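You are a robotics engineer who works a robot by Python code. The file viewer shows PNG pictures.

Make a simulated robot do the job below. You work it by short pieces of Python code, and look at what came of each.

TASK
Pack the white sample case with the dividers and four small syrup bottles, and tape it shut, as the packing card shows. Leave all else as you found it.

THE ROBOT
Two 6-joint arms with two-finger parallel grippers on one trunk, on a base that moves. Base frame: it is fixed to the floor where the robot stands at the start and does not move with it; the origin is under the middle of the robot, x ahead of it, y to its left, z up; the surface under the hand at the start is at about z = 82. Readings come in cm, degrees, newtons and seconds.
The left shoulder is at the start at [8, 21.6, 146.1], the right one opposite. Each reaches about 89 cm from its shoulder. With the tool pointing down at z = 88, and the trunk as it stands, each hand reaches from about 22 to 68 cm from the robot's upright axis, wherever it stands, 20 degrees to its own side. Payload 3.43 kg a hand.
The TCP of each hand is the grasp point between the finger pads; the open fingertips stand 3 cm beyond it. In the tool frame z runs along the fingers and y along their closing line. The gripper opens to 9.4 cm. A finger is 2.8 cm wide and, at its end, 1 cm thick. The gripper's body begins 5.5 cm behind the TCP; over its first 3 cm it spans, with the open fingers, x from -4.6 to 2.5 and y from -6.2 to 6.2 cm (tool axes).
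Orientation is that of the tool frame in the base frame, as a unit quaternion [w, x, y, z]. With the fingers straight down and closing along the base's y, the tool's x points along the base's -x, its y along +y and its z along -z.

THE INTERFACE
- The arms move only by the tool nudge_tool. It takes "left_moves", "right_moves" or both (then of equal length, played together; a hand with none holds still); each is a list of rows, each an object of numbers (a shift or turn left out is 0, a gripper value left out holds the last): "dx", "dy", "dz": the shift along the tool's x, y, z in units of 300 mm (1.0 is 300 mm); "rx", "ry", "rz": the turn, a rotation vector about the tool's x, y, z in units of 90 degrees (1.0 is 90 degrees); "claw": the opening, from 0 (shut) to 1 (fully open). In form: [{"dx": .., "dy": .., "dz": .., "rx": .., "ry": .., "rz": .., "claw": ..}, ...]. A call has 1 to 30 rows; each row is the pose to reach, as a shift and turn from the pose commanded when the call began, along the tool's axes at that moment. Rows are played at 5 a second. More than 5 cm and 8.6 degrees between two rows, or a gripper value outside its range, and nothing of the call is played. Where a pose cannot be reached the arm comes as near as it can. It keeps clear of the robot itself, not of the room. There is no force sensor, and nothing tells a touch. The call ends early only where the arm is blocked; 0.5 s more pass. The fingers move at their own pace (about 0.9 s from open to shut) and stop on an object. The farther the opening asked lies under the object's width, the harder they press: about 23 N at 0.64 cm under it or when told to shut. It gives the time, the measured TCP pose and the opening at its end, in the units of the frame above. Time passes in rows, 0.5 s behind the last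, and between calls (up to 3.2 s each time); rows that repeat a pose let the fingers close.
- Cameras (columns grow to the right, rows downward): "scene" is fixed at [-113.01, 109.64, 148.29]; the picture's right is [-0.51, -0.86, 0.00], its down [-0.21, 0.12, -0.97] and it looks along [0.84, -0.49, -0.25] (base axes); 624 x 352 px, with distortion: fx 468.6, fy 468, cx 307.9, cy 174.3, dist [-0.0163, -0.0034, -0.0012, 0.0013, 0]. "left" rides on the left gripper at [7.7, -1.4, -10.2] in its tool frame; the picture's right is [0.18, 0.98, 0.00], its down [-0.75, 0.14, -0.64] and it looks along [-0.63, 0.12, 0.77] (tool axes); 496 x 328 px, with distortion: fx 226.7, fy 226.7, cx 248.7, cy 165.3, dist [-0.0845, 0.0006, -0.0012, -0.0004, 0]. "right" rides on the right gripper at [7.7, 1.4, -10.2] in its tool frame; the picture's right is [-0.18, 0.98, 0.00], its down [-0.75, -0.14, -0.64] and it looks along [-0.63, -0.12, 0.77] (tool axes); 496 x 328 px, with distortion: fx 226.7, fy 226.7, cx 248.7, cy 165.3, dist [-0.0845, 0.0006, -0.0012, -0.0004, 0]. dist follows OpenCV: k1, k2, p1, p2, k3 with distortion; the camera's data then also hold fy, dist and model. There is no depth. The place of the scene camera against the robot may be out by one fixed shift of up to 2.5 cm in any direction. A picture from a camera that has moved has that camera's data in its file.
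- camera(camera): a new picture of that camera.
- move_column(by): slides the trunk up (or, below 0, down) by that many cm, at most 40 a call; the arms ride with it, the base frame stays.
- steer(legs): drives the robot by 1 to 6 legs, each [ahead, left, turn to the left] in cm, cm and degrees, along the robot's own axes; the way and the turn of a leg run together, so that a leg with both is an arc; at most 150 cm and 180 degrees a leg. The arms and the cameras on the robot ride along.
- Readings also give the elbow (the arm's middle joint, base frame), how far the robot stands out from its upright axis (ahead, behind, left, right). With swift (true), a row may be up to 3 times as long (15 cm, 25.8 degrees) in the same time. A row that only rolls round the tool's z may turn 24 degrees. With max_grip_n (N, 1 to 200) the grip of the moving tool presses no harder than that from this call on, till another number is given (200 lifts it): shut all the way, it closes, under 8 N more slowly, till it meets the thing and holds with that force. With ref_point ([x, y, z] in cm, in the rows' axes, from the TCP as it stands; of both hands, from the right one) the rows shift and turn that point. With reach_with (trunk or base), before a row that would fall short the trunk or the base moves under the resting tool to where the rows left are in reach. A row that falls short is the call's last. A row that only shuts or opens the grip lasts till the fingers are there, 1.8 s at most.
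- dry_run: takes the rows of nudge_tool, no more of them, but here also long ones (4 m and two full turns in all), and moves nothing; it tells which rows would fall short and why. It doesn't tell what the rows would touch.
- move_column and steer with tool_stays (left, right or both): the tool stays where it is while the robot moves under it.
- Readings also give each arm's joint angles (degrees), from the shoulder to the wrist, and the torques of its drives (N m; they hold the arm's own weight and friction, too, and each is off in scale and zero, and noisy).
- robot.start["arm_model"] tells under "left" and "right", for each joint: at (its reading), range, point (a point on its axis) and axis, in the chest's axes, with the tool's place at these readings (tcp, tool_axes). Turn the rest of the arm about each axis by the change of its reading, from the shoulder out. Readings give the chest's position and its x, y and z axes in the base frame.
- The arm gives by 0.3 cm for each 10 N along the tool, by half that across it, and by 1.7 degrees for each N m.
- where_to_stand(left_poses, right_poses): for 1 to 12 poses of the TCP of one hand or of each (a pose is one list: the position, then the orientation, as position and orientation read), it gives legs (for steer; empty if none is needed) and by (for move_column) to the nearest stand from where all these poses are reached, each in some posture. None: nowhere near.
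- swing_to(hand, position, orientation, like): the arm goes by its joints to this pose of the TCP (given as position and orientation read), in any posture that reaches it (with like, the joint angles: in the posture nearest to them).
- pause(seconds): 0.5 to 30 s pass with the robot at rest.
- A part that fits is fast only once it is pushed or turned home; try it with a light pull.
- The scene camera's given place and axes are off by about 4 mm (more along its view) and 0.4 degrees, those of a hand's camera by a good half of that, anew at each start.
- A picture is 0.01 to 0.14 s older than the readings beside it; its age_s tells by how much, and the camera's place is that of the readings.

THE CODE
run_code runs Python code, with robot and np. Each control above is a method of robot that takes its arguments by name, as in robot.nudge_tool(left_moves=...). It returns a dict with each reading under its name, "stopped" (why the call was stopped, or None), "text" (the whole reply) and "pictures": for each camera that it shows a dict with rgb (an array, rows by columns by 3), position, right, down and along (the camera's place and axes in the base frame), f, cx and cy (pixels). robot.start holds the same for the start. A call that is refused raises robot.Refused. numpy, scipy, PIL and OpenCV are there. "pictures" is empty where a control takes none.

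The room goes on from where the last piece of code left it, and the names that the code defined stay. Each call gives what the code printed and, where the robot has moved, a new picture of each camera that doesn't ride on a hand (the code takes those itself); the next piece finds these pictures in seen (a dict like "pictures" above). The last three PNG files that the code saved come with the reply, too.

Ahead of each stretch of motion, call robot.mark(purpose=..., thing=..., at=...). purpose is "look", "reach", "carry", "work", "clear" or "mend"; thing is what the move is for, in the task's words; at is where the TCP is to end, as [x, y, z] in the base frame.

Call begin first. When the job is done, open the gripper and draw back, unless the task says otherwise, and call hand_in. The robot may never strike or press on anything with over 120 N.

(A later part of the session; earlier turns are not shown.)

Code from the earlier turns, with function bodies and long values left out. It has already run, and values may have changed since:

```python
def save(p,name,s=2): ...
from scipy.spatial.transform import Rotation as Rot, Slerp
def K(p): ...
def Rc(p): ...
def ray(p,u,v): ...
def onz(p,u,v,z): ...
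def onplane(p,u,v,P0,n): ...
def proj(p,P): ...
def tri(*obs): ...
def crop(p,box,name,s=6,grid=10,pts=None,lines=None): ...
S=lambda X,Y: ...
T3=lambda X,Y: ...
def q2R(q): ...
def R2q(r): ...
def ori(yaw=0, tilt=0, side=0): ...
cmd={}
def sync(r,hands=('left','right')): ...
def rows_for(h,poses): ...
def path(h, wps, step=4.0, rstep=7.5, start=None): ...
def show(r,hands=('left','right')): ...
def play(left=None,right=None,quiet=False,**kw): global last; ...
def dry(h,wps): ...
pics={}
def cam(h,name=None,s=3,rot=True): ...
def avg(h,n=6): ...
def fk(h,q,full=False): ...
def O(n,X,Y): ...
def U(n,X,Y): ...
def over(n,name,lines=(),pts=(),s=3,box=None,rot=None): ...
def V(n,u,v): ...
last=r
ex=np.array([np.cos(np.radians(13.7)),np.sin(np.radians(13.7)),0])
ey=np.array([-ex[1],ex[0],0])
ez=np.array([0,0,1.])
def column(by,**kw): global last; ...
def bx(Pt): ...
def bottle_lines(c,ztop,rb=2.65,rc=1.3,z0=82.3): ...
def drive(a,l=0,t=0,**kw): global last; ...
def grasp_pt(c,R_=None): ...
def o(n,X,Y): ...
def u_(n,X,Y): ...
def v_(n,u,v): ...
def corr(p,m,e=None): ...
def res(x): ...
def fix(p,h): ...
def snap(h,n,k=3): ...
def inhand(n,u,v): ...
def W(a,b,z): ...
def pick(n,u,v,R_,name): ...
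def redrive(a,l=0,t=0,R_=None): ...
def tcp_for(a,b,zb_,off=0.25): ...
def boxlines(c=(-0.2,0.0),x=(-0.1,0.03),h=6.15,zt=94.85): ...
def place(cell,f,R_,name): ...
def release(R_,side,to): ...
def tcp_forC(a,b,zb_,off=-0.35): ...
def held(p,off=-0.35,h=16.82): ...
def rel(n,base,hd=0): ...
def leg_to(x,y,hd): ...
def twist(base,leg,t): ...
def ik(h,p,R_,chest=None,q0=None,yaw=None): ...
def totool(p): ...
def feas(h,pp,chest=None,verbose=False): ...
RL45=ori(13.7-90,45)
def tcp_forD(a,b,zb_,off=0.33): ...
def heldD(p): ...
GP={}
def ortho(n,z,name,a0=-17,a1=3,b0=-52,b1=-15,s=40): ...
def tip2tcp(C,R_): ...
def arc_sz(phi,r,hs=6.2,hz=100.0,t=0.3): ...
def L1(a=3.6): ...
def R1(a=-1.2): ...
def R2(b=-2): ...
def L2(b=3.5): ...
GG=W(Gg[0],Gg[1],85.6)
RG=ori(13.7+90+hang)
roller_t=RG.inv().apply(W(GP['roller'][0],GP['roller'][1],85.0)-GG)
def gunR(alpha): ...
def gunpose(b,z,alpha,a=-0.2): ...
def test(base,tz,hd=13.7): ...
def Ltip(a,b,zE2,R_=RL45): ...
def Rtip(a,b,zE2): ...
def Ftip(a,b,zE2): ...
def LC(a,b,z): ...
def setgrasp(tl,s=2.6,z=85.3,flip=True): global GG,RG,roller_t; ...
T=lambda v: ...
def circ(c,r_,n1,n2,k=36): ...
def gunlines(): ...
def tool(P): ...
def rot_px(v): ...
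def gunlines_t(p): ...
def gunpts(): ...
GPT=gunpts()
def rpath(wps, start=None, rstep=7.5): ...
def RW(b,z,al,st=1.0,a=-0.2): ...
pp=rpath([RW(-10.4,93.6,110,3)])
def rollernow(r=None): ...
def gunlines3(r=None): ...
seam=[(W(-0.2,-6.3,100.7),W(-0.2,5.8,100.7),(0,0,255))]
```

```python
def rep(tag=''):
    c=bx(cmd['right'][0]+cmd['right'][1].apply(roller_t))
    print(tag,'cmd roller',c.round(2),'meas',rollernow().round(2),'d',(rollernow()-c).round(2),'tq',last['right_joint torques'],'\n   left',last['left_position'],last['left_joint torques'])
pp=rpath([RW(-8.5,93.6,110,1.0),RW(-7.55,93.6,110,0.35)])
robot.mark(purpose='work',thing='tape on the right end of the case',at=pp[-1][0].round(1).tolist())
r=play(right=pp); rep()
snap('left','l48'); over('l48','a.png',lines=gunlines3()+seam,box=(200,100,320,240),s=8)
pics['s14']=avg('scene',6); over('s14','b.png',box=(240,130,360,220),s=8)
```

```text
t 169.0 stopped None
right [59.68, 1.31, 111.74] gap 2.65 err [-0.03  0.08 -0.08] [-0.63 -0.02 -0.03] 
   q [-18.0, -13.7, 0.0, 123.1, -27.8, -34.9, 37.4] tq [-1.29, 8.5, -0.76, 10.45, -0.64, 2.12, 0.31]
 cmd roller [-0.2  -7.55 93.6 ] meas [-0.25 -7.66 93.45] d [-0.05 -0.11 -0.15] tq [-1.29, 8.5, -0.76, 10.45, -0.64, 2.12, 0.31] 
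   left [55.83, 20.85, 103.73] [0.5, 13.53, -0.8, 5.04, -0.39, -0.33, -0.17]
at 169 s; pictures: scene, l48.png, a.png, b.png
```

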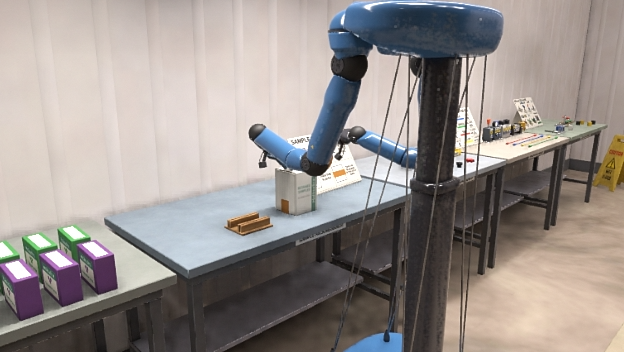

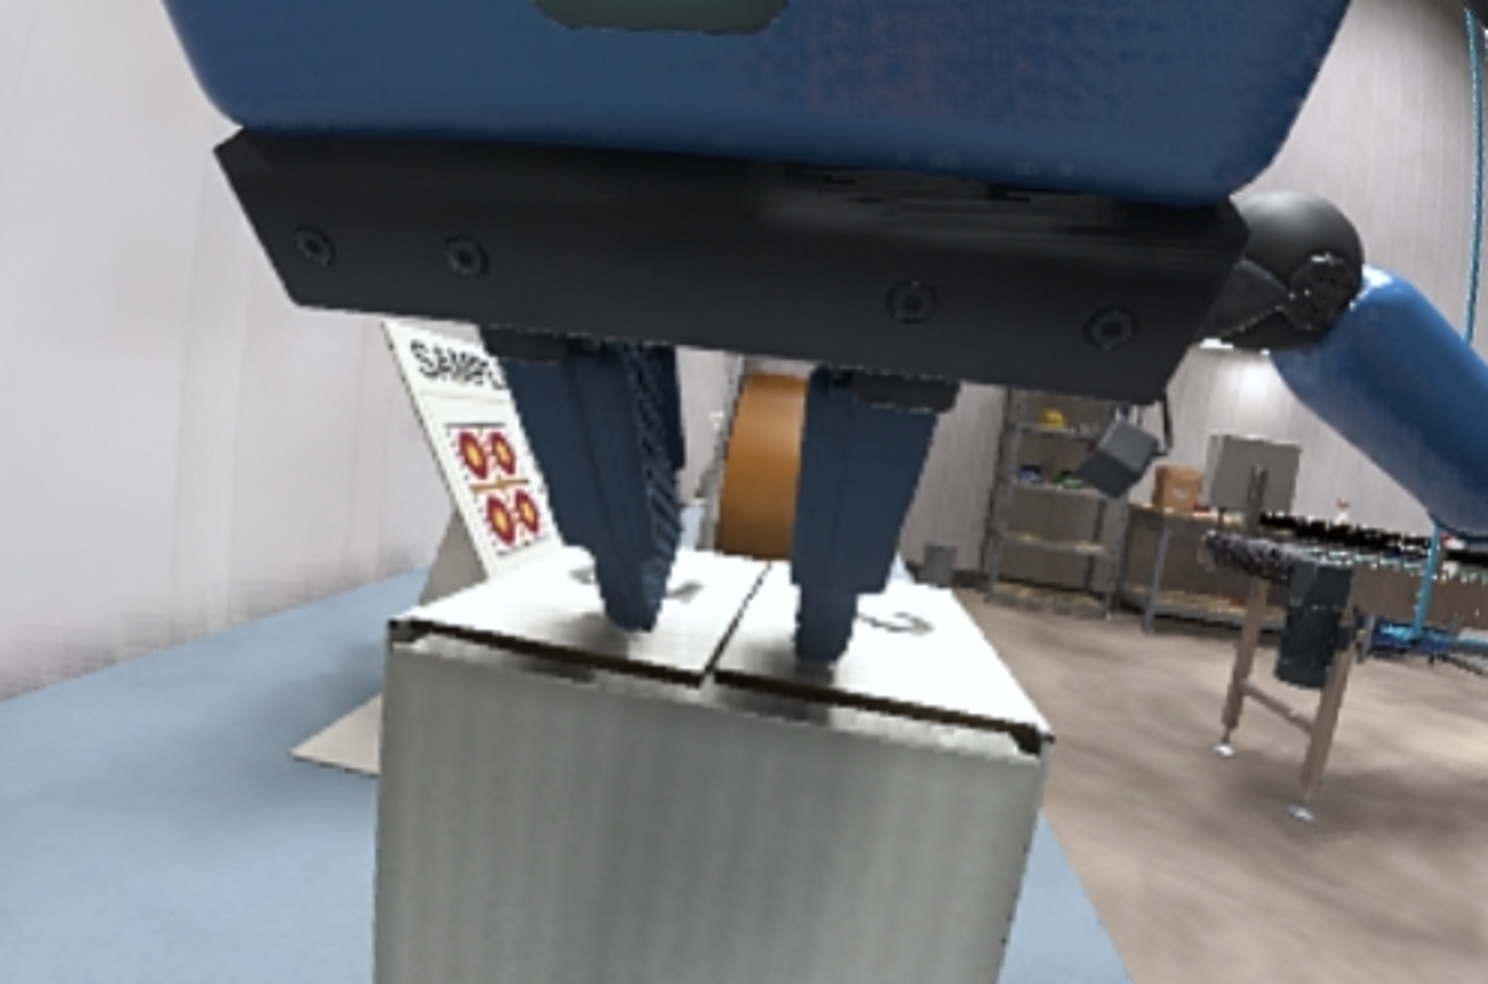

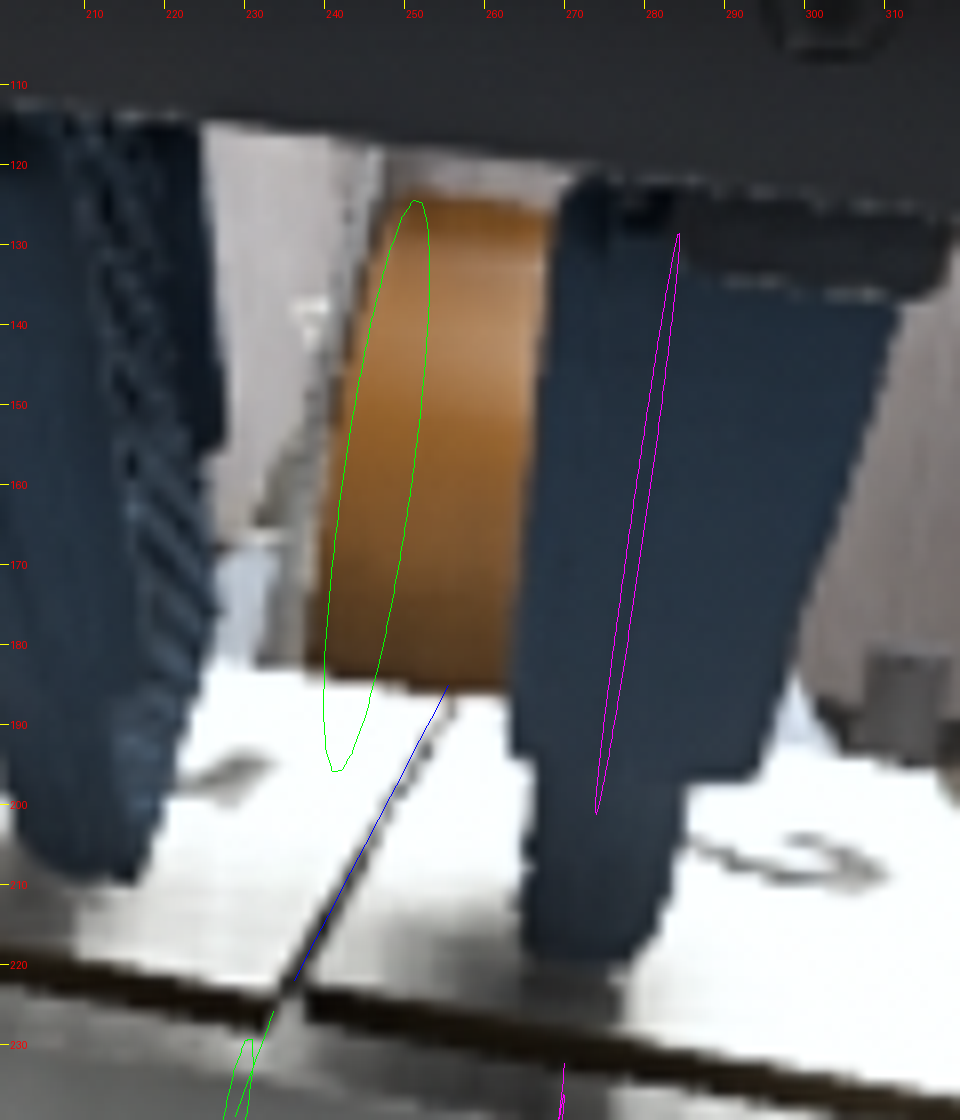

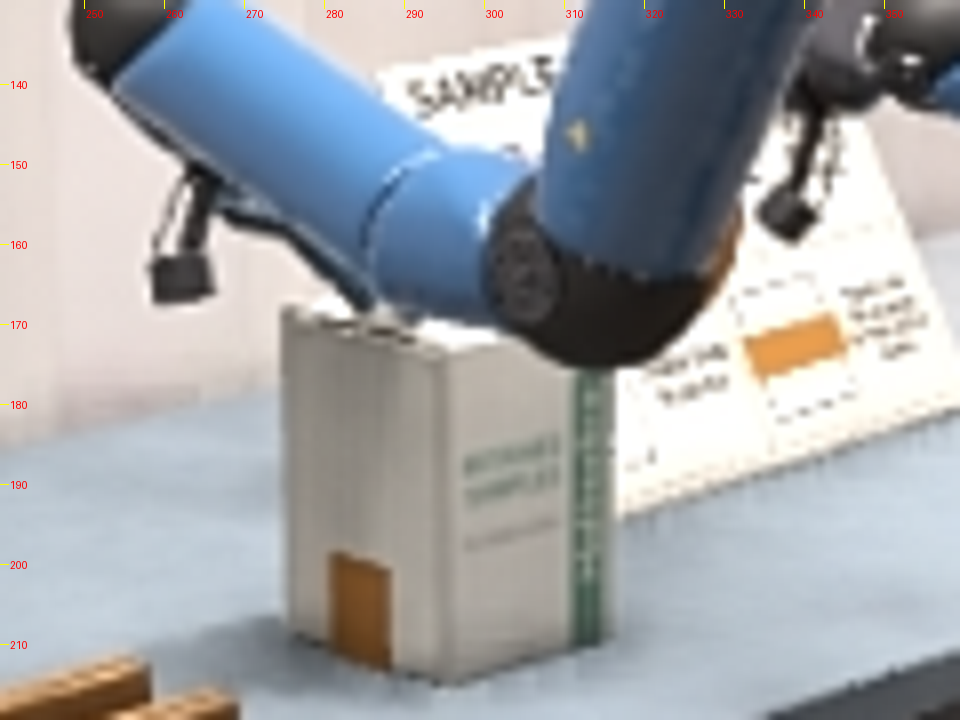

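```python
pp=rpath([RW(-7.0,93.6,110,0.3)])
r=play(right=pp); rep()
snap('left','l49'); snap('right','r27')
def shift(a,b,box):
    import cv2
    A=[cv2.cvtColor(np.ascontiguousarray(pics[n]['rgb'][::-1,::-1] if pics[n]['rgb'].shape[1]==496 else pics[n]['rgb']).astype(np.uint8),cv2.COLOR_RGB2GRAY).astype(np.float32) for n in (a,b)]
    x0,y0,x1,y1=box; A=[(x[y0:y1,x0:x1]-x[y0:y1,x0:x1].mean())/x[y0:y1,x0:x1].std() for x in A]
    M=np.eye(2,3,dtype=np.float32)
    cc,M=cv2.findTransformECC(A[0],A[1],M,cv2.MOTION_TRANSLATION,(3,200,1e-6),None,3)
    return M[:,2].round(2),round(cc,3)
print('case corner L',shift('l47','l49',(115,195,165,235)),'R',shift('l47','l49',(320,225,365,270)))
print('roll in hand',shift('r26','r27',(270,245,440,327)))
```

```text
t 169.7 stopped None
right [59.7, 1.77, 111.7] gap 2.65 err [ 0.12  0.01 -0.12] [-1.49 -0.38 -0.03] 
   q [-19.2, -13.4, 0.0, 122.8, -29.9, -35.6, 38.5] tq [-3.09, 8.76, -0.78, 10.49, 0.17, 2.26, 0.85]
 cmd roller [-0.2 -7.  93.6] meas [-0.07 -7.51 93.3 ] d [ 0.13 -0.51 -0.3 ] tq [-3.09, 8.76, -0.78, 10.49, 0.17, 2.26, 0.85] 
   left [55.83, 20.85, 103.73] [-0.29, 13.61, -0.83, 5.02, -0.28, -0.26, -0.14]
case corner L (array([-0.09,  0.05], dtype=float32), 0.994) R (array([-0.21, -0.01], dtype=float32), 0.994)
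roll in hand (array([ 1.18, -0.5 ], dtype=float32), 0.956)
at 170 s; pictures: scene, l49.png, r27.png
```

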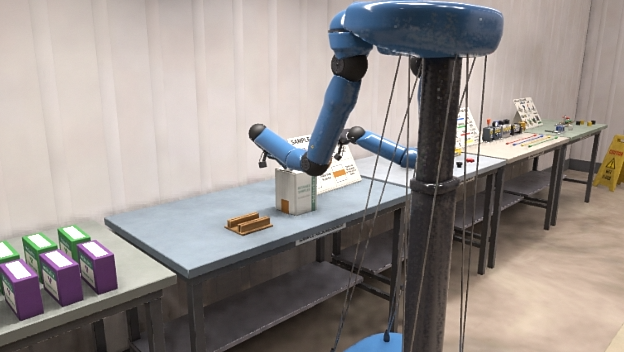

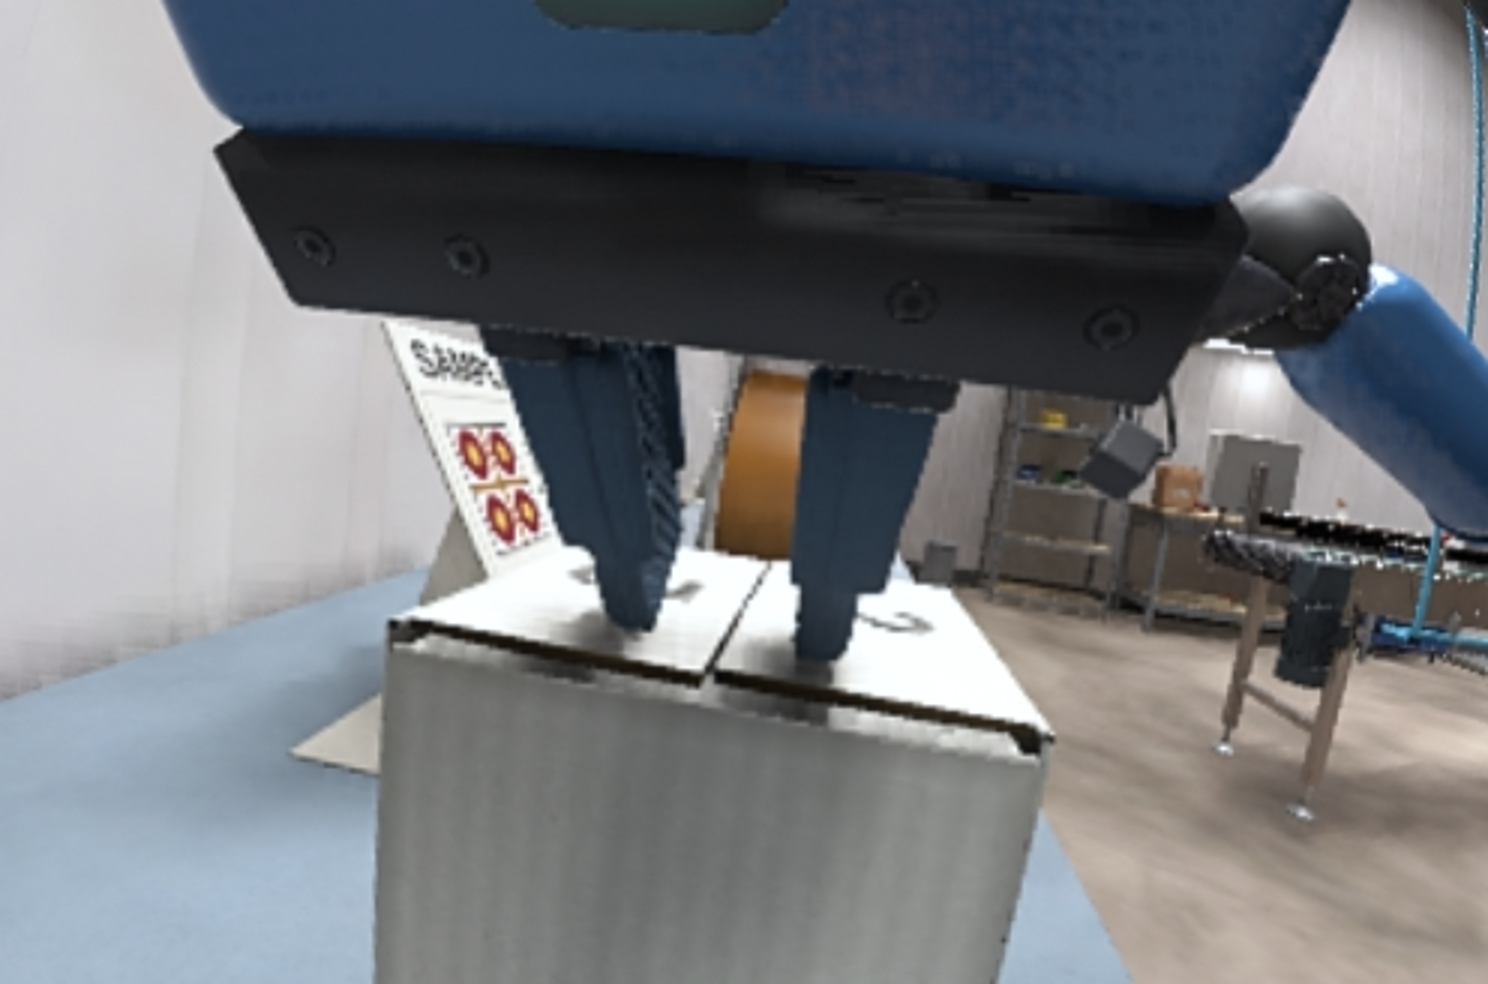

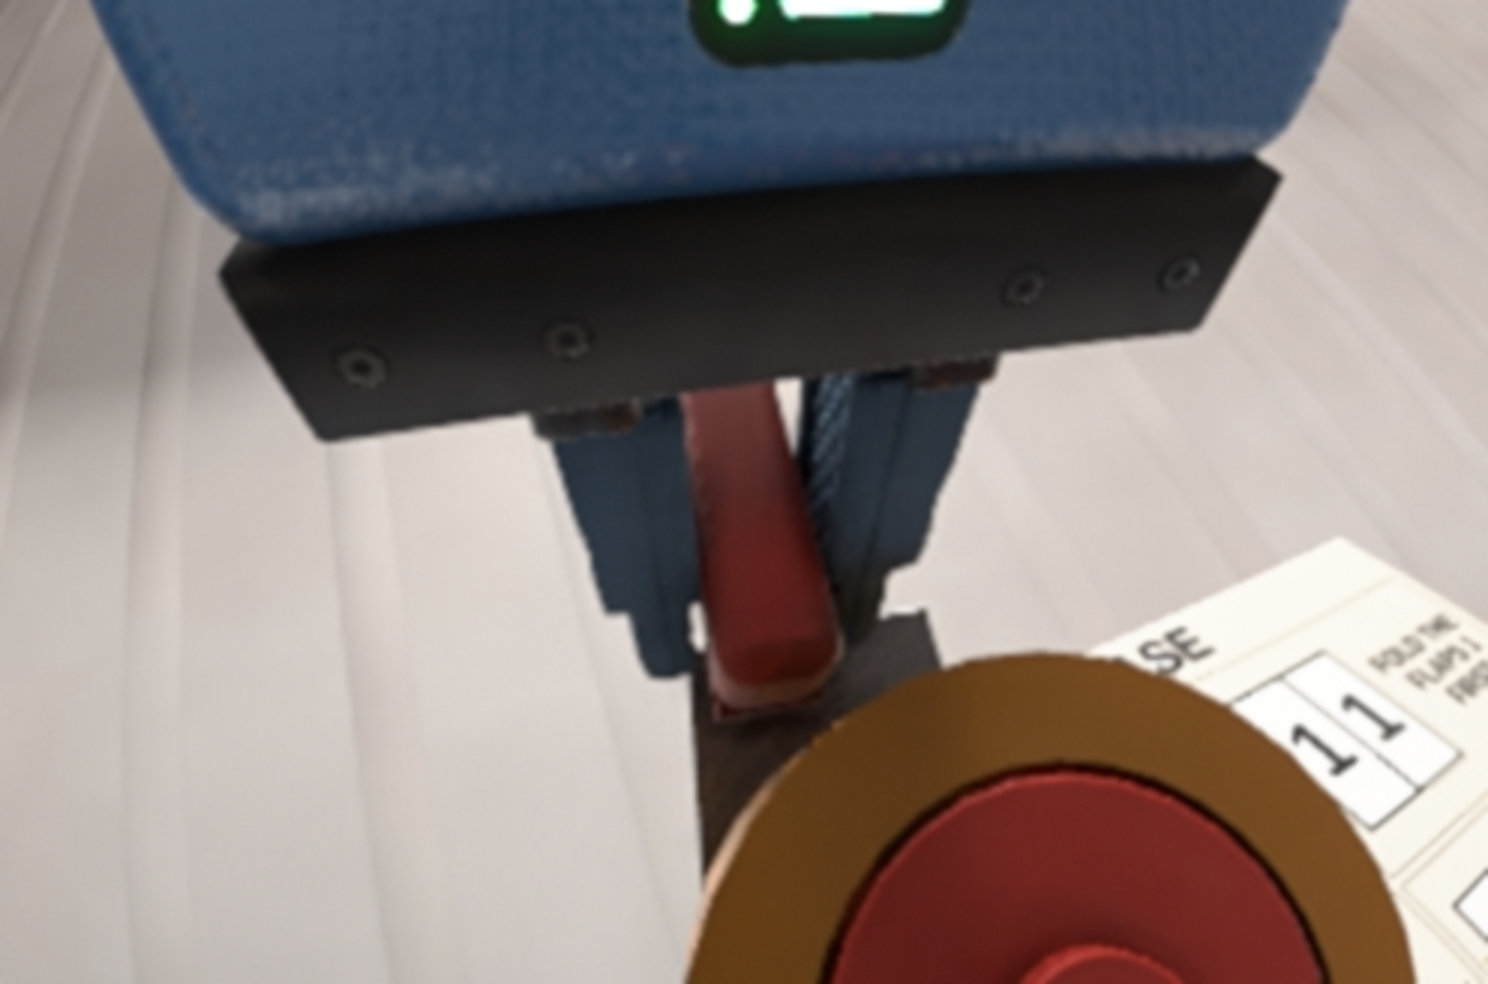

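```python
pp=rpath([RW(-7.1,100.0,106,0.8)])
robot.mark(purpose='work',thing='tape up the right end of the case',at=pp[-1][0].round(1).tolist())
r=play(right=pp); rep()
snap('left','l50'); snap('right','r28')
print('case corner L',shift('l47','l50',(115,195,165,235)),'R',shift('l47','l50',(320,225,365,270)))
print('roll in hand',shift('r26','r28',(270,245,440,327)))
over('l50','a.png',lines=gunlines3()+seam,box=(200,100,320,240),s=8)
```

```text
t 171.9 stopped None
right [59.41, 3.05, 118.45] gap 2.64 err [ 0.11  0.13 -0.22] [-0.86 -0.26  0.05] 
   q [-22.2, -8.6, 0.0, 131.6, -27.6, -49.1, 29.6] tq [-2.87, 10.28, -0.74, 10.37, -0.19, 2.23, 0.72]
 cmd roller [ -0.2  -7.1 100. ] meas [-0.05 -7.29 99.7 ] d [ 0.15 -0.19 -0.3 ] tq [-2.87, 10.28, -0.74, 10.37, -0.19, 2.23, 0.72] 
   left [55.83, 20.85, 103.73] [-0.01, 13.71, -0.9, 4.94, -0.31, -0.34, -0.16]
case corner L (array([-0.05, -0.02], dtype=float32), 0.995) R (array([-0.2 , -0.02], dtype=float32), 0.995)
roll in hand (array([ 2.58, -1.24], dtype=float32), 0.973)
at 172 s; pictures: scene, l50.png, r28.png, a.png
```

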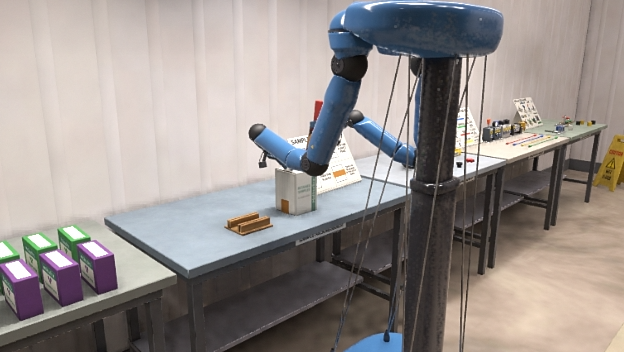

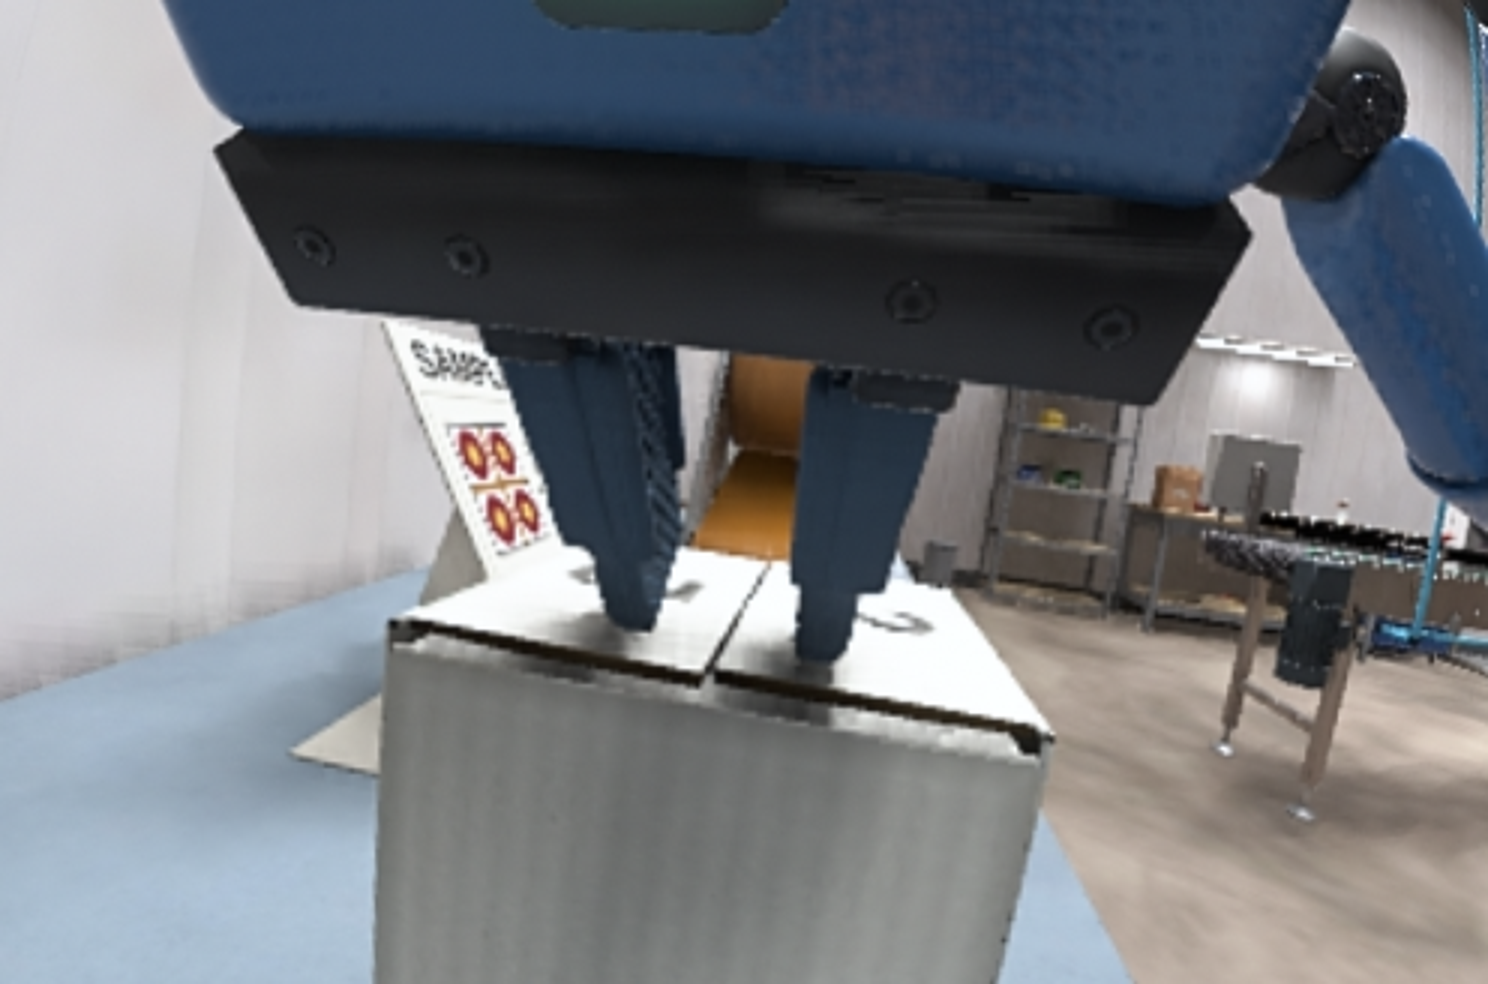

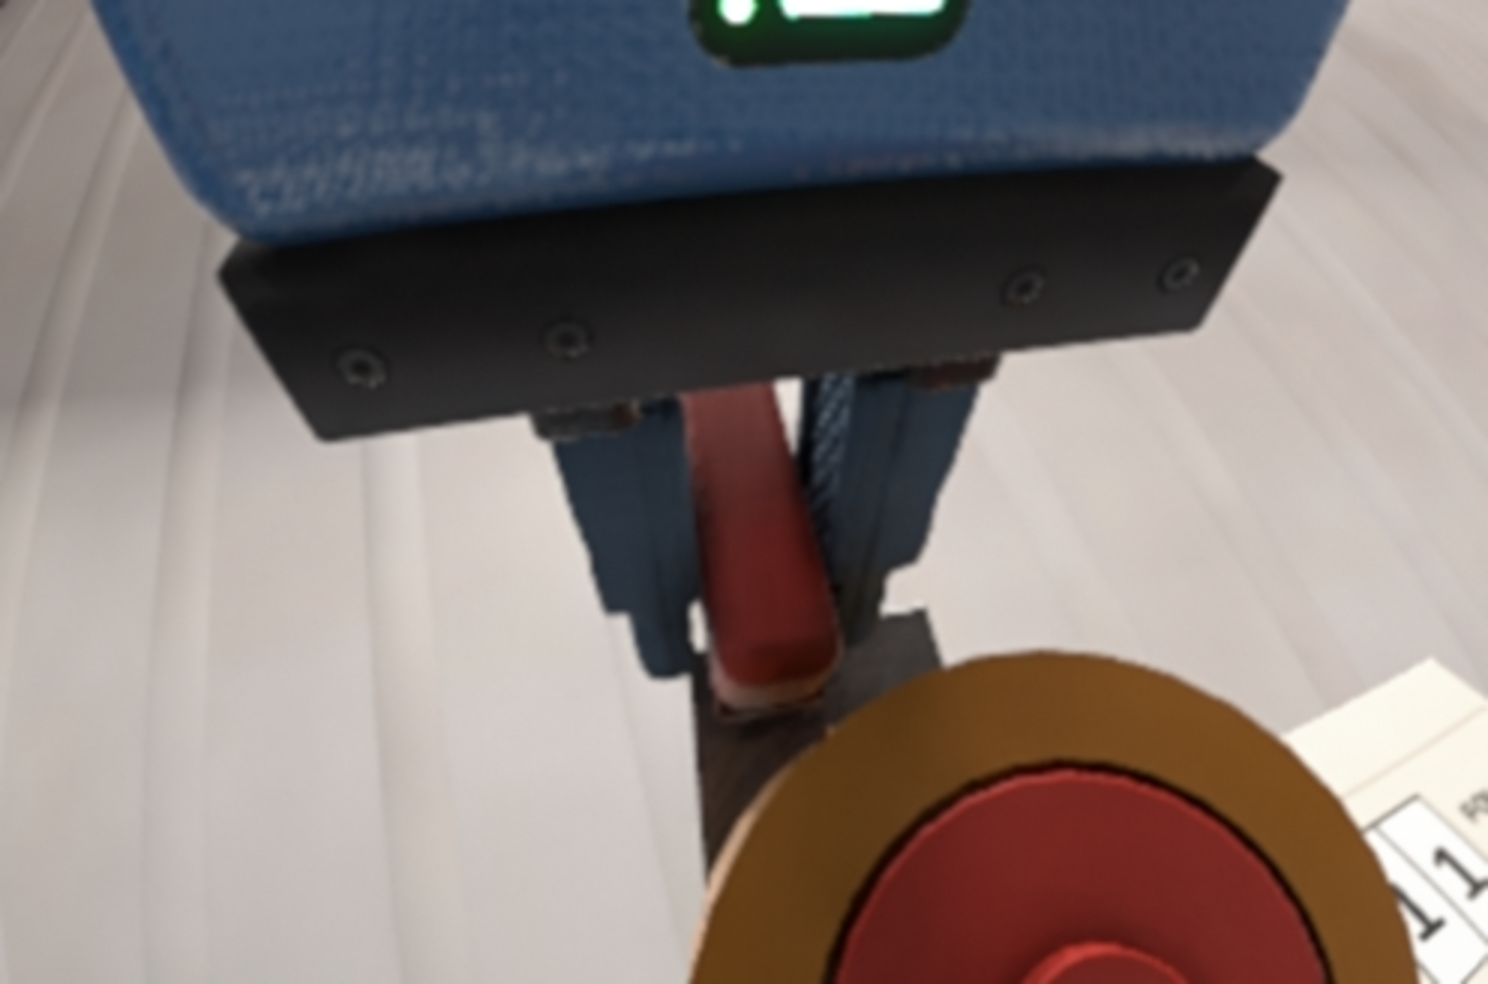

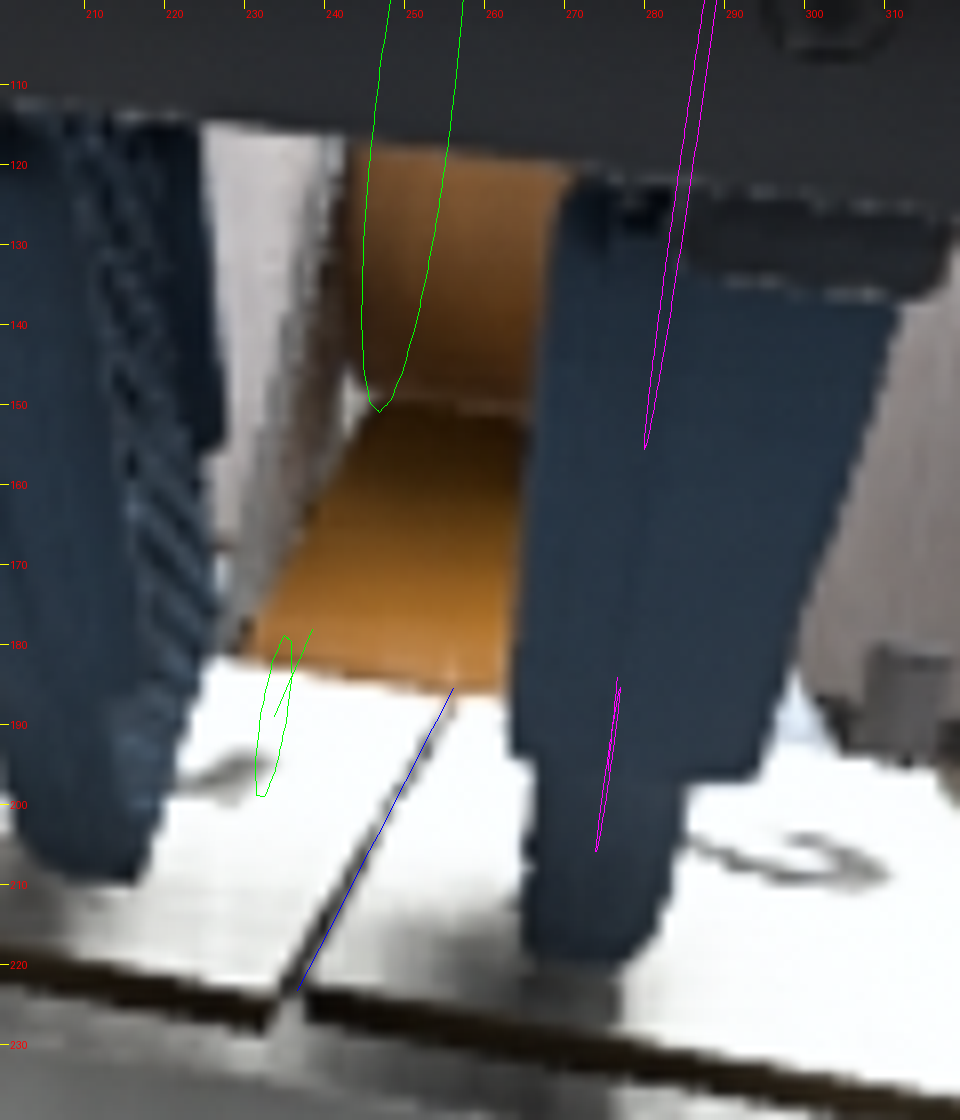

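```python
pp=rpath([RW(-7.05,100.7,105,0.7,-0.25),RW(-6.8,101.4,103,0.7,-0.3),RW(-6.25,101.85,101,0.7,-0.35),RW(-5.5,101.95,99,0.8,-0.4),RW(-3.8,101.95,95,0.9,-0.4)])
robot.mark(purpose='work',thing='tape over the edge onto the seam',at=pp[-1][0].round(1).tolist())
r=play(right=pp); rep()
snap('left','l51'); snap('right','r29')
print('case corner L',shift('l47','l51',(115,195,165,235)),'R',shift('l47','l51',(320,225,365,270)))
print('roll in hand',shift('r26','r29',(270,245,440,327)))
over('l51','a.png',lines=gunlines3()+seam,box=(200,100,320,240),s=8)
pics['s15']=avg('scene',6); over('s15','b.png',box=(240,110,360,220),s=8)
```

```text
t 174.3 stopped None
right [57.57, 9.81, 121.31] gap 2.61 err [ 0.12  0.17 -0.06] [0.25 0.12 0.08] 
   q [-35.8, -0.5, 0.0, 129.0, -41.8, -61.0, 28.5] tq [-1.65, 9.63, -0.71, 7.76, -1.21, 1.12, -0.05]
 cmd roller [ -0.4   -3.8  101.95] meas [ -0.27  -3.57 101.9 ] d [ 0.13  0.23 -0.05] tq [-1.65, 9.63, -0.71, 7.76, -1.21, 1.12, -0.05] 
   left [55.82, 20.85, 103.72] [0.84, 13.72, -1.0, 5.04, -0.4, -0.55, -0.14]
case corner L (array([ 0.28, -0.09], dtype=float32), 0.975) R (array([-0.23, -0.13], dtype=float32), 0.971)
roll in hand (array([0.87, 0.08], dtype=float32), 0.965)
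at 174 s; pictures: scene, r29.png, a.png, b.png
```

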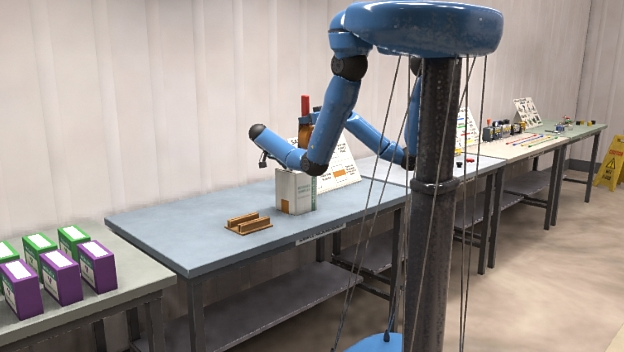

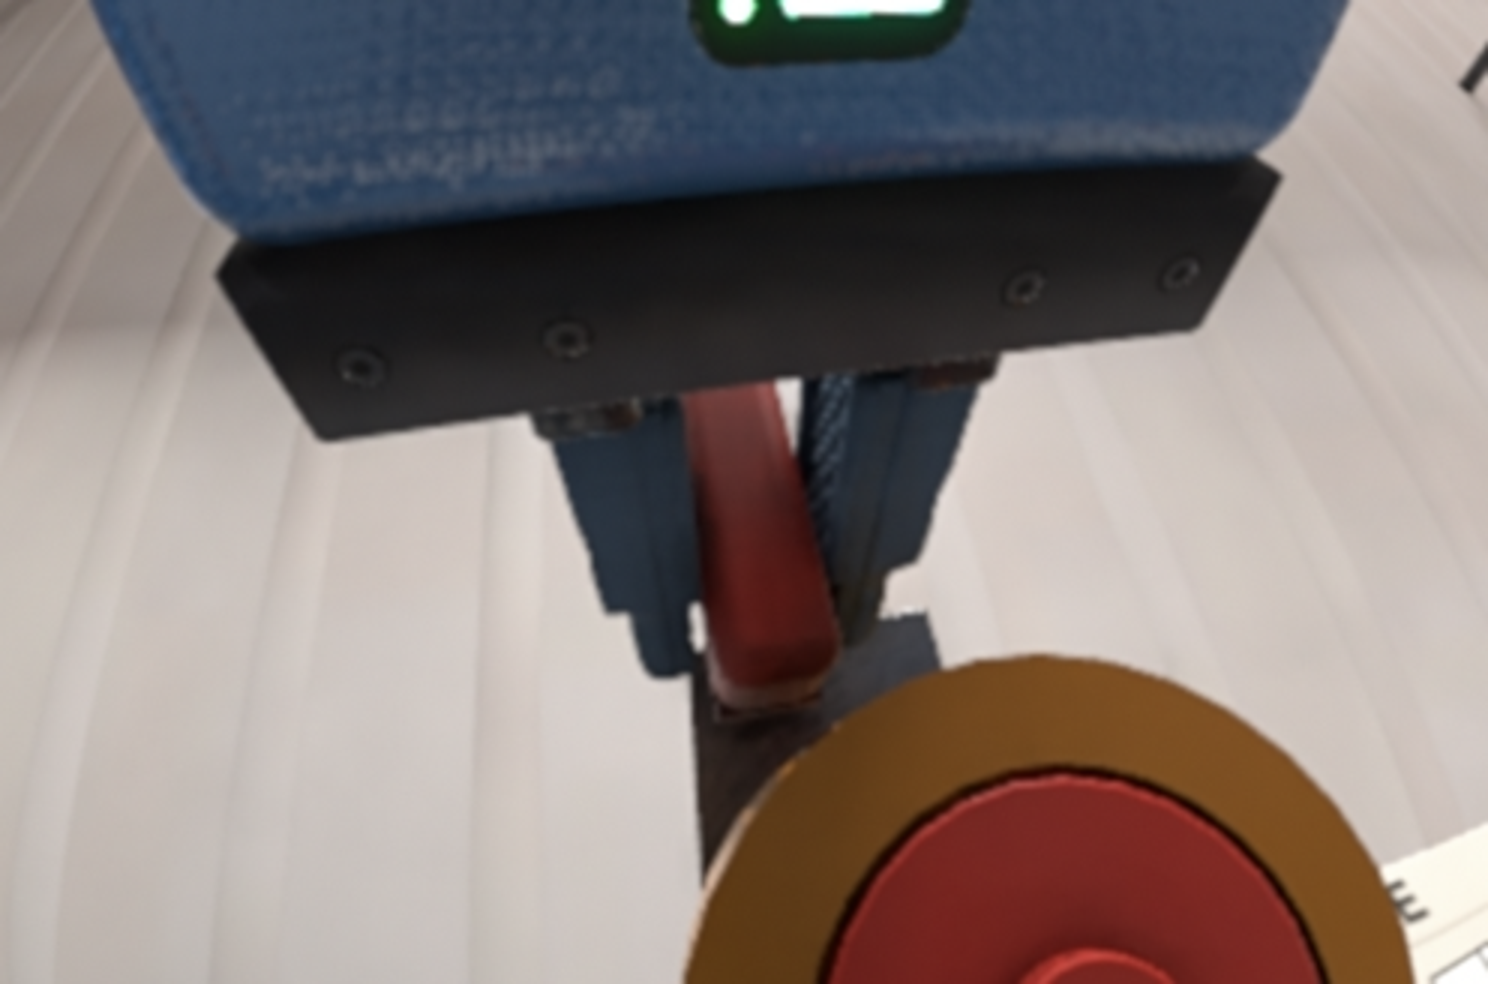

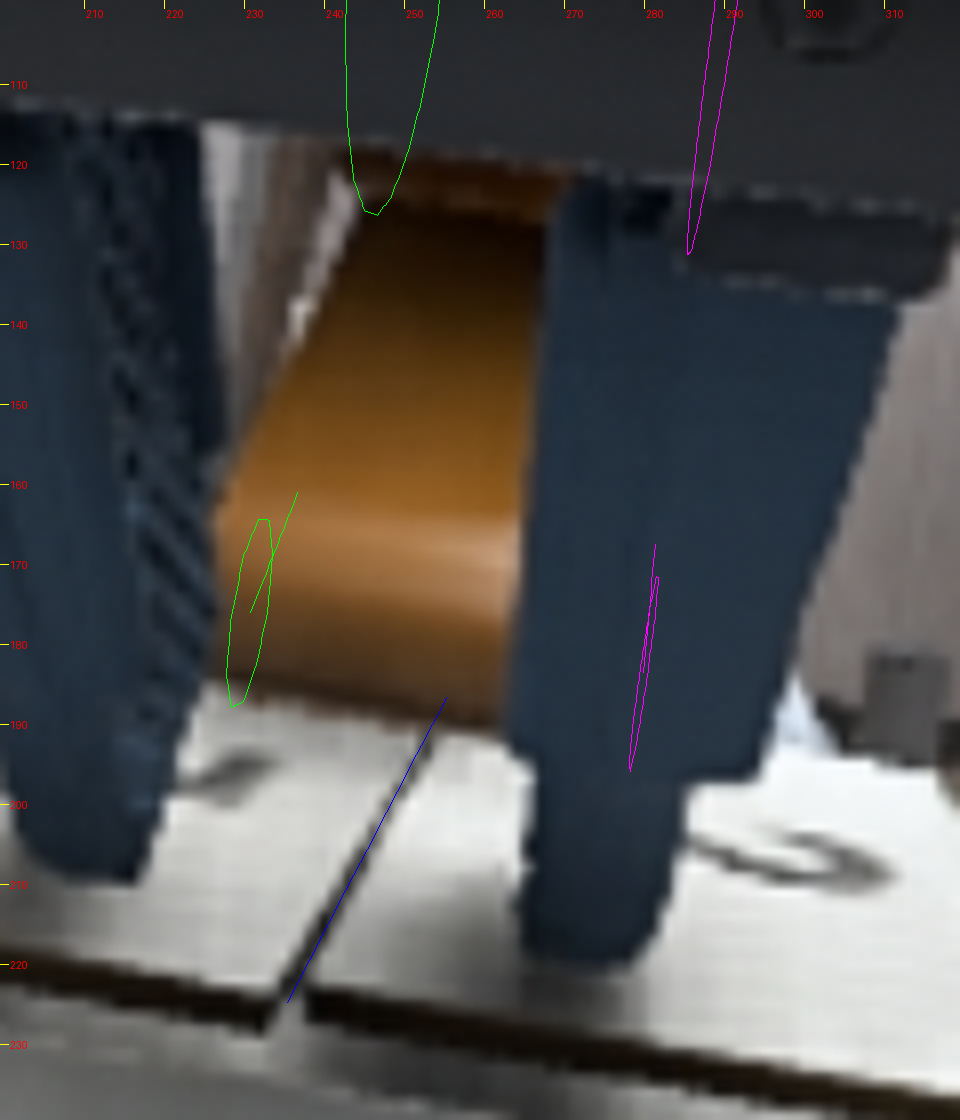

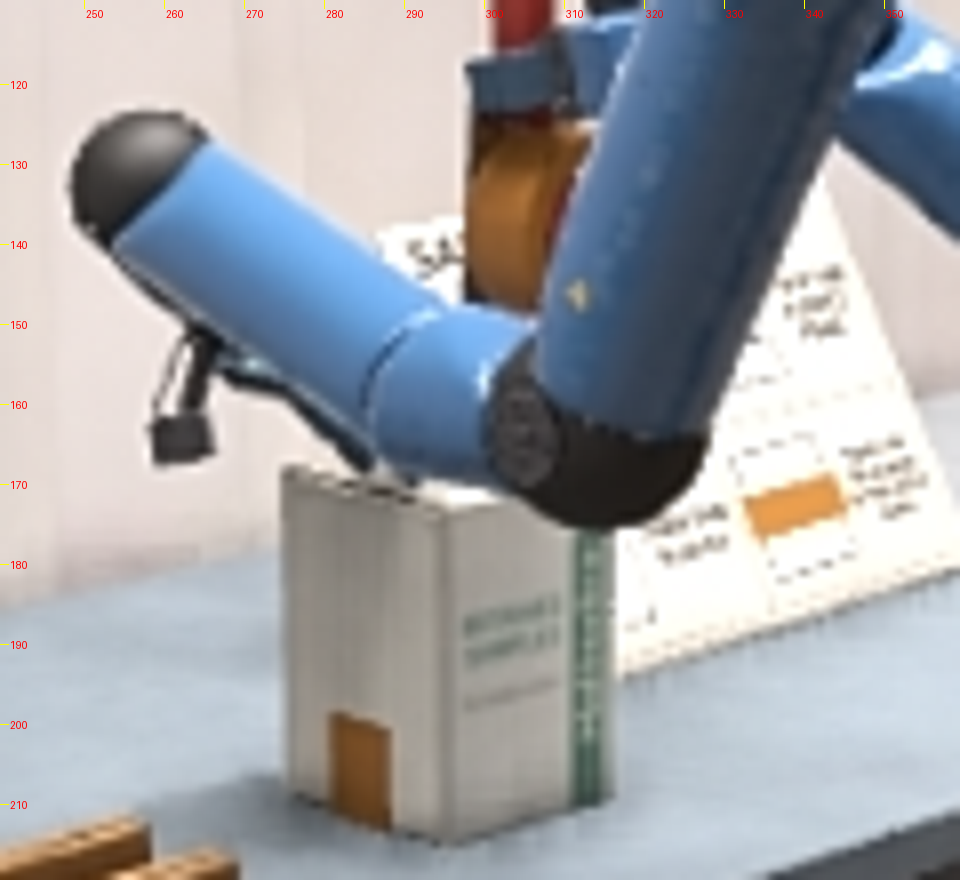

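```python
CH=np.array(last['chest position']); RC=Rot.from_euler('z',13.7,degrees=True)
def armpts(h,q):
    T,A,pts=fk(h,q,True); return [CH+RC.apply(x) for x in (pts[1],pts[3],pts[5],pts[6],T)]
sc=pics['s15']
print('case px',proj(sc,np.array([W(-6.5,6,100.7),W(6,6,100.7),W(-6.5,-6.6,100.7),W(0,6,90)])).round())
print('now',[bx(x).round() for x in armpts('left',last['left_joint angles'])],proj(sc,np.array(armpts('left',last['left_joint angles']))).round().tolist())
for name,(a,b,z,R_) in {'A':(-0.15,40,115,RL45),'B':(-0.15,40,108,RL45),'C':(-10,40,108,RL45),'D':(-10,40,118,RL45),'E':(0,34,120,RL45),'F':(-8,45,100,RL45)}.items():
    p_=tip2tcp(W(a,b,z),R_); q,e=ik('left',p_,R_,q0=last['left_joint angles']); P=armpts('left',q)
    print(name,np.round(q),round(e,2),[bx(x).round().tolist() for x in P],proj(sc,np.array(P)).round().tolist())
print(RL45.as_matrix().T@np.c_[ex,ey,ez])
```

```text
case px [[296. 176.]
 [276. 170.]
 [317. 171.]
 [286. 197.]]
now [array([-46.,  20., 145.]), array([-32.,  20., 112.]), array([ -0.,  20., 118.]), array([ -0.,  15., 113.]), array([ -0.,   5., 104.])] [[350.0, 67.0], [316.0, 165.0], [258.0, 136.0], [269.0, 146.0], [287.0, 166.0]]
A [  38.   76.    0.    2.   35. -113. -127.] 6.43 [[-46.0, 20.0, 145.0], [-18.0, 42.0, 140.0], [6.0, 61.0, 129.0], [5.0, 56.0, 125.0], [4.0, 45.0, 116.0]] [[350.0, 67.0], [236.0, 84.0], [150.0, 115.0], [166.0, 127.0], [195.0, 149.0]]
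B [  38.   57.    0.   28.   38. -115. -122.] 4.71 [[-46.0, 20.0, 145.0], [-21.0, 40.0, 128.0], [4.0, 59.0, 122.0], [4.0, 54.0, 117.0], [3.0, 44.0, 108.0]] [[350.0, 67.0], [248.0, 119.0], [158.0, 136.0], [174.0, 148.0], [201.0, 169.0]]
C [  44.   30.    0.   71.   44. -115. -114.] 12.16 [[-46.0, 20.0, 145.0], [-31.0, 34.0, 115.0], [-8.0, 56.0, 117.0], [-6.0, 51.0, 112.0], [-3.0, 43.0, 103.0]] [[350.0, 67.0], [282.0, 161.0], [185.0, 153.0], [196.0, 165.0], [215.0, 186.0]]
D [  43.   26.    0.   92.   59. -115.  -95.] 17.2 [[-46.0, 20.0, 145.0], [-32.0, 33.0, 114.0], [-10.0, 53.0, 126.0], [-7.0, 49.0, 122.0], [-2.0, 40.0, 113.0]] [[350.0, 67.0], [288.0, 164.0], [196.0, 128.0], [204.0, 138.0], [218.0, 156.0]]
E [  32.   39.    0.   78.   57. -115.  -89.] 12.08 [[-46.0, 20.0, 145.0], [-24.0, 33.0, 119.0], [1.0, 49.0, 130.0], [3.0, 44.0, 126.0], [7.0, 35.0, 117.0]] [[350.0, 67.0], [272.0, 146.0], [188.0, 110.0], [198.0, 121.0], [217.0, 140.0]]
F [  48.   47.    0.   33.   32. -115. -133.] 3.52 [[-46.0, 20.0, 145.0], [-26.0, 41.0, 123.0], [-6.0, 64.0, 114.0], [-6.0, 59.0, 109.0], [-6.0, 49.0, 100.0]] [[350.0, 67.0], [257.0, 138.0], [161.0, 166.0], [177.0, 177.0], [204.0, 198.0]]
[[-0.    0.71 -0.71]
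 [ 1.    0.   -0.  ]
 [ 0.   -0.71 -0.71]]
at 174 s; pictures: none, as the robot has not moved
```

```python
def qpose(h,q):
    T,A=fk(h,q); return CH+RC.apply(T),RC*Rot.from_matrix(A)
def campx(h,p_,R_,P):
    ref=pics['l51' if h=='left' else 'r29']; d=dict(ref)
    M=R_*ref['Rt'].inv()
    d['position']=p_+M.apply(ref['position']-ref['tcp'])
    for k in ('right','down','along'): d[k]=M.apply(ref[k])
    u=proj(d,np.array(P)); return np.round(np.c_[495-u[:,0],327-u[:,1]]).tolist(),bx(d['position']).round(1)
CP=[W(-6.5,6,100.7),W(6,6,100.7),W(-6.5,6,82.2),W(0,-6.6,100.7)]
for q in ([38,55,0,32,40,-110,-120],[42,52,0,34,45,-112,-120],[34,52,0,36,42,-112,-112],[36,50,0,40,45,-113,-112]):
    p_,R_=qpose('left',q); P=armpts('left',q)
    print(q,[bx(x).round().tolist() for x in P],proj(sc,np.array(P)).round().tolist(),'\n    ',campx('left',p_,R_,CP),np.degrees((RL45.inv()*R_).magnitude()).round())
```

```text
[38, 55, 0, 32, 40, -110, -120] [[-46.0, 20.0, 145.0], [-21.0, 39.0, 127.0], [4.0, 59.0, 122.0], [4.0, 54.0, 117.0], [5.0, 44.0, 107.0]] [[350.0, 67.0], [251.0, 123.0], [160.0, 137.0], [174.0, 149.0], [198.0, 170.0]] 
     ([[328.0, 190.0], [271.0, 184.0], [318.0, 269.0], [296.0, 179.0]], array([  3. ,  56.6, 109. ])) 4.0
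[42, 52, 0, 34, 45, -112, -120] [[-46.0, 20.0, 145.0], [-23.0, 40.0, 126.0], [0.0, 61.0, 120.0], [1.0, 56.0, 115.0], [3.0, 46.0, 107.0]] [[350.0, 67.0], [252.0, 129.0], [159.0, 145.0], [173.0, 156.0], [198.0, 174.0]] 
     ([[325.0, 202.0], [268.0, 196.0], [317.0, 284.0], [295.0, 193.0]], array([ -0.2,  58. , 107. ])) 9.0
[34, 52, 0, 36, 42, -112, -112] [[-46.0, 20.0, 145.0], [-20.0, 37.0, 126.0], [6.0, 55.0, 121.0], [6.0, 49.0, 116.0], [6.0, 39.0, 107.0]] [[350.0, 67.0], [255.0, 127.0], [169.0, 138.0], [183.0, 149.0], [208.0, 169.0]] 
     ([[332.0, 204.0], [270.0, 191.0], [313.0, 291.0], [297.0, 189.0]], array([  3.7,  52. , 108.1])) 5.0
[36, 50, 0, 40, 45, -113, -112] [[-46.0, 20.0, 145.0], [-22.0, 37.0, 124.0], [4.0, 56.0, 121.0], [5.0, 51.0, 116.0], [5.0, 40.0, 107.0]] [[350.0, 67.0], [257.0, 130.0], [167.0, 139.0], [181.0, 149.0], [206.0, 168.0]] 
     ([[333.0, 208.0], [271.0, 199.0], [319.0, 297.0], [299.0, 195.0]], array([  2.7,  53. , 108.2])) 6.0
at 174 s; pictures: none, as the robot has not moved
```

```python
LP,LR=qpose('left',[36,52,0,36,42,-112,-115])
pr=rpath([RW(-0.4,101.93,91,0.85,-0.4)]); n0=len(pr)
pr+=rpath([RW(0.0,101.93,90,0.2,-0.4),RW(4.0,101.92,76,0.5,-0.4)],start=pr[-1][:2])
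pl=[(cmd['left'][0],cmd['left'][1],None)]*(n0-1)
pl+=path('left',[(LC(-0.15,4.6,102.6),RL45,None,1.0),(LC(0,10,104),RL45,0.6,3.0),(LP,LR,1.0,4.2)])
feas('left',pl); feas('right',pr); print(len(pl),len(pr))
for i in range(max(len(pl),len(pr))):
    a=pl[min(i,len(pl)-1)]; b=pr[min(i,len(pr)-1)]
    print(i,bx(a[0]+3*a[1].apply([0,0,1])).round(1),bx(b[0]+b[1].apply(roller_t)).round(1),bx(b[0]).round(1))
print(robot.dry_run(left_moves=rows_for('left',pl))['text'])
```

```text
left 16 rows; max err 1.3 at 12 max dq [ 4.3   7.38  0.   13.88  2.37  3.    6.51] 
  min [   0.54   17.73    0.     36.     42.   -115.   -115.  ] 
  max [  36.     52.      0.     92.39   49.29 -103.2   -76.7 ]
right 16 rows; max err 0.0 at 0 max dq [1.59 1.1  0.   1.9  1.68 0.97 0.42] 
  min [-53.54   0.55   0.   107.65 -62.21 -70.66  26.02] 
  max [-37.39  14.99   0.   128.04 -43.48 -61.97  29.57]
16 16
0 [ -0.1   3.4 101.4] [ -0.4  -3.1 101.9] [ -1.2  -5.  121.4]
1 [ -0.1   3.4 101.4] [ -0.4  -2.4 101.9] [ -1.2  -4.  121.4]
2 [ -0.1   3.4 101.4] [ -0.4  -1.8 101.9] [ -1.2  -3.1 121.4]
3 [ -0.1   3.4 101.4] [ -0.4  -1.1 101.9] [ -1.2  -2.1 121.4]
4 [ -0.1   4.  102. ] [ -0.4  -0.4 101.9] [ -1.2  -1.1 121.5]
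5 [ -0.1   4.6 102.6] [ -0.4  -0.2 101.9] [ -1.2  -0.8 121.5]
6 [ -0.1   7.3 103.3] [ -0.4  -0.  101.9] [ -1.2  -0.4 121.5]
7 [ -0.  10. 104.] [ -0.4   0.4 101.9] [ -1.2   0.6 121.5]
8 [  0.7  13.6 104.1] [ -0.4   0.9 101.9] [ -1.2   1.5 121.5]
9 [  1.4  17.2 104.2] [ -0.4   1.3 101.9] [ -1.2   2.5 121.4]
10 [  2.1  20.9 104.3] [ -0.4   1.8 101.9] [ -1.2   3.5 121.4]
11 [  2.7  24.5 104.4] [ -0.4   2.2 101.9] [ -1.2   4.5 121.3]
12 [  3.4  28.1 104.6] [ -0.4   2.7 101.9] [ -1.2   5.4 121.3]
13 [  4.1  31.7 104.7] [ -0.4   3.1 101.9] [ -1.2   6.4 121.2]
14 [  4.8  35.4 104.8] [ -0.4   3.6 101.9] [ -1.2   7.4 121.1]
15 [  5.5  39.  104.9] [ -0.4   4.  101.9] [ -1.2   8.3 121. ]
left hand would fall short: row 11, 12, 13, 14, 15, 16 (row 11: joint 5 at its end (1 is at the shoulder); short by 2.4 cm and 0.0 degrees; another posture of the arm reaches the last pose; with reach_with the robot looks for a place from which the rows are in reach)
at 174 s; pictures: scene
```

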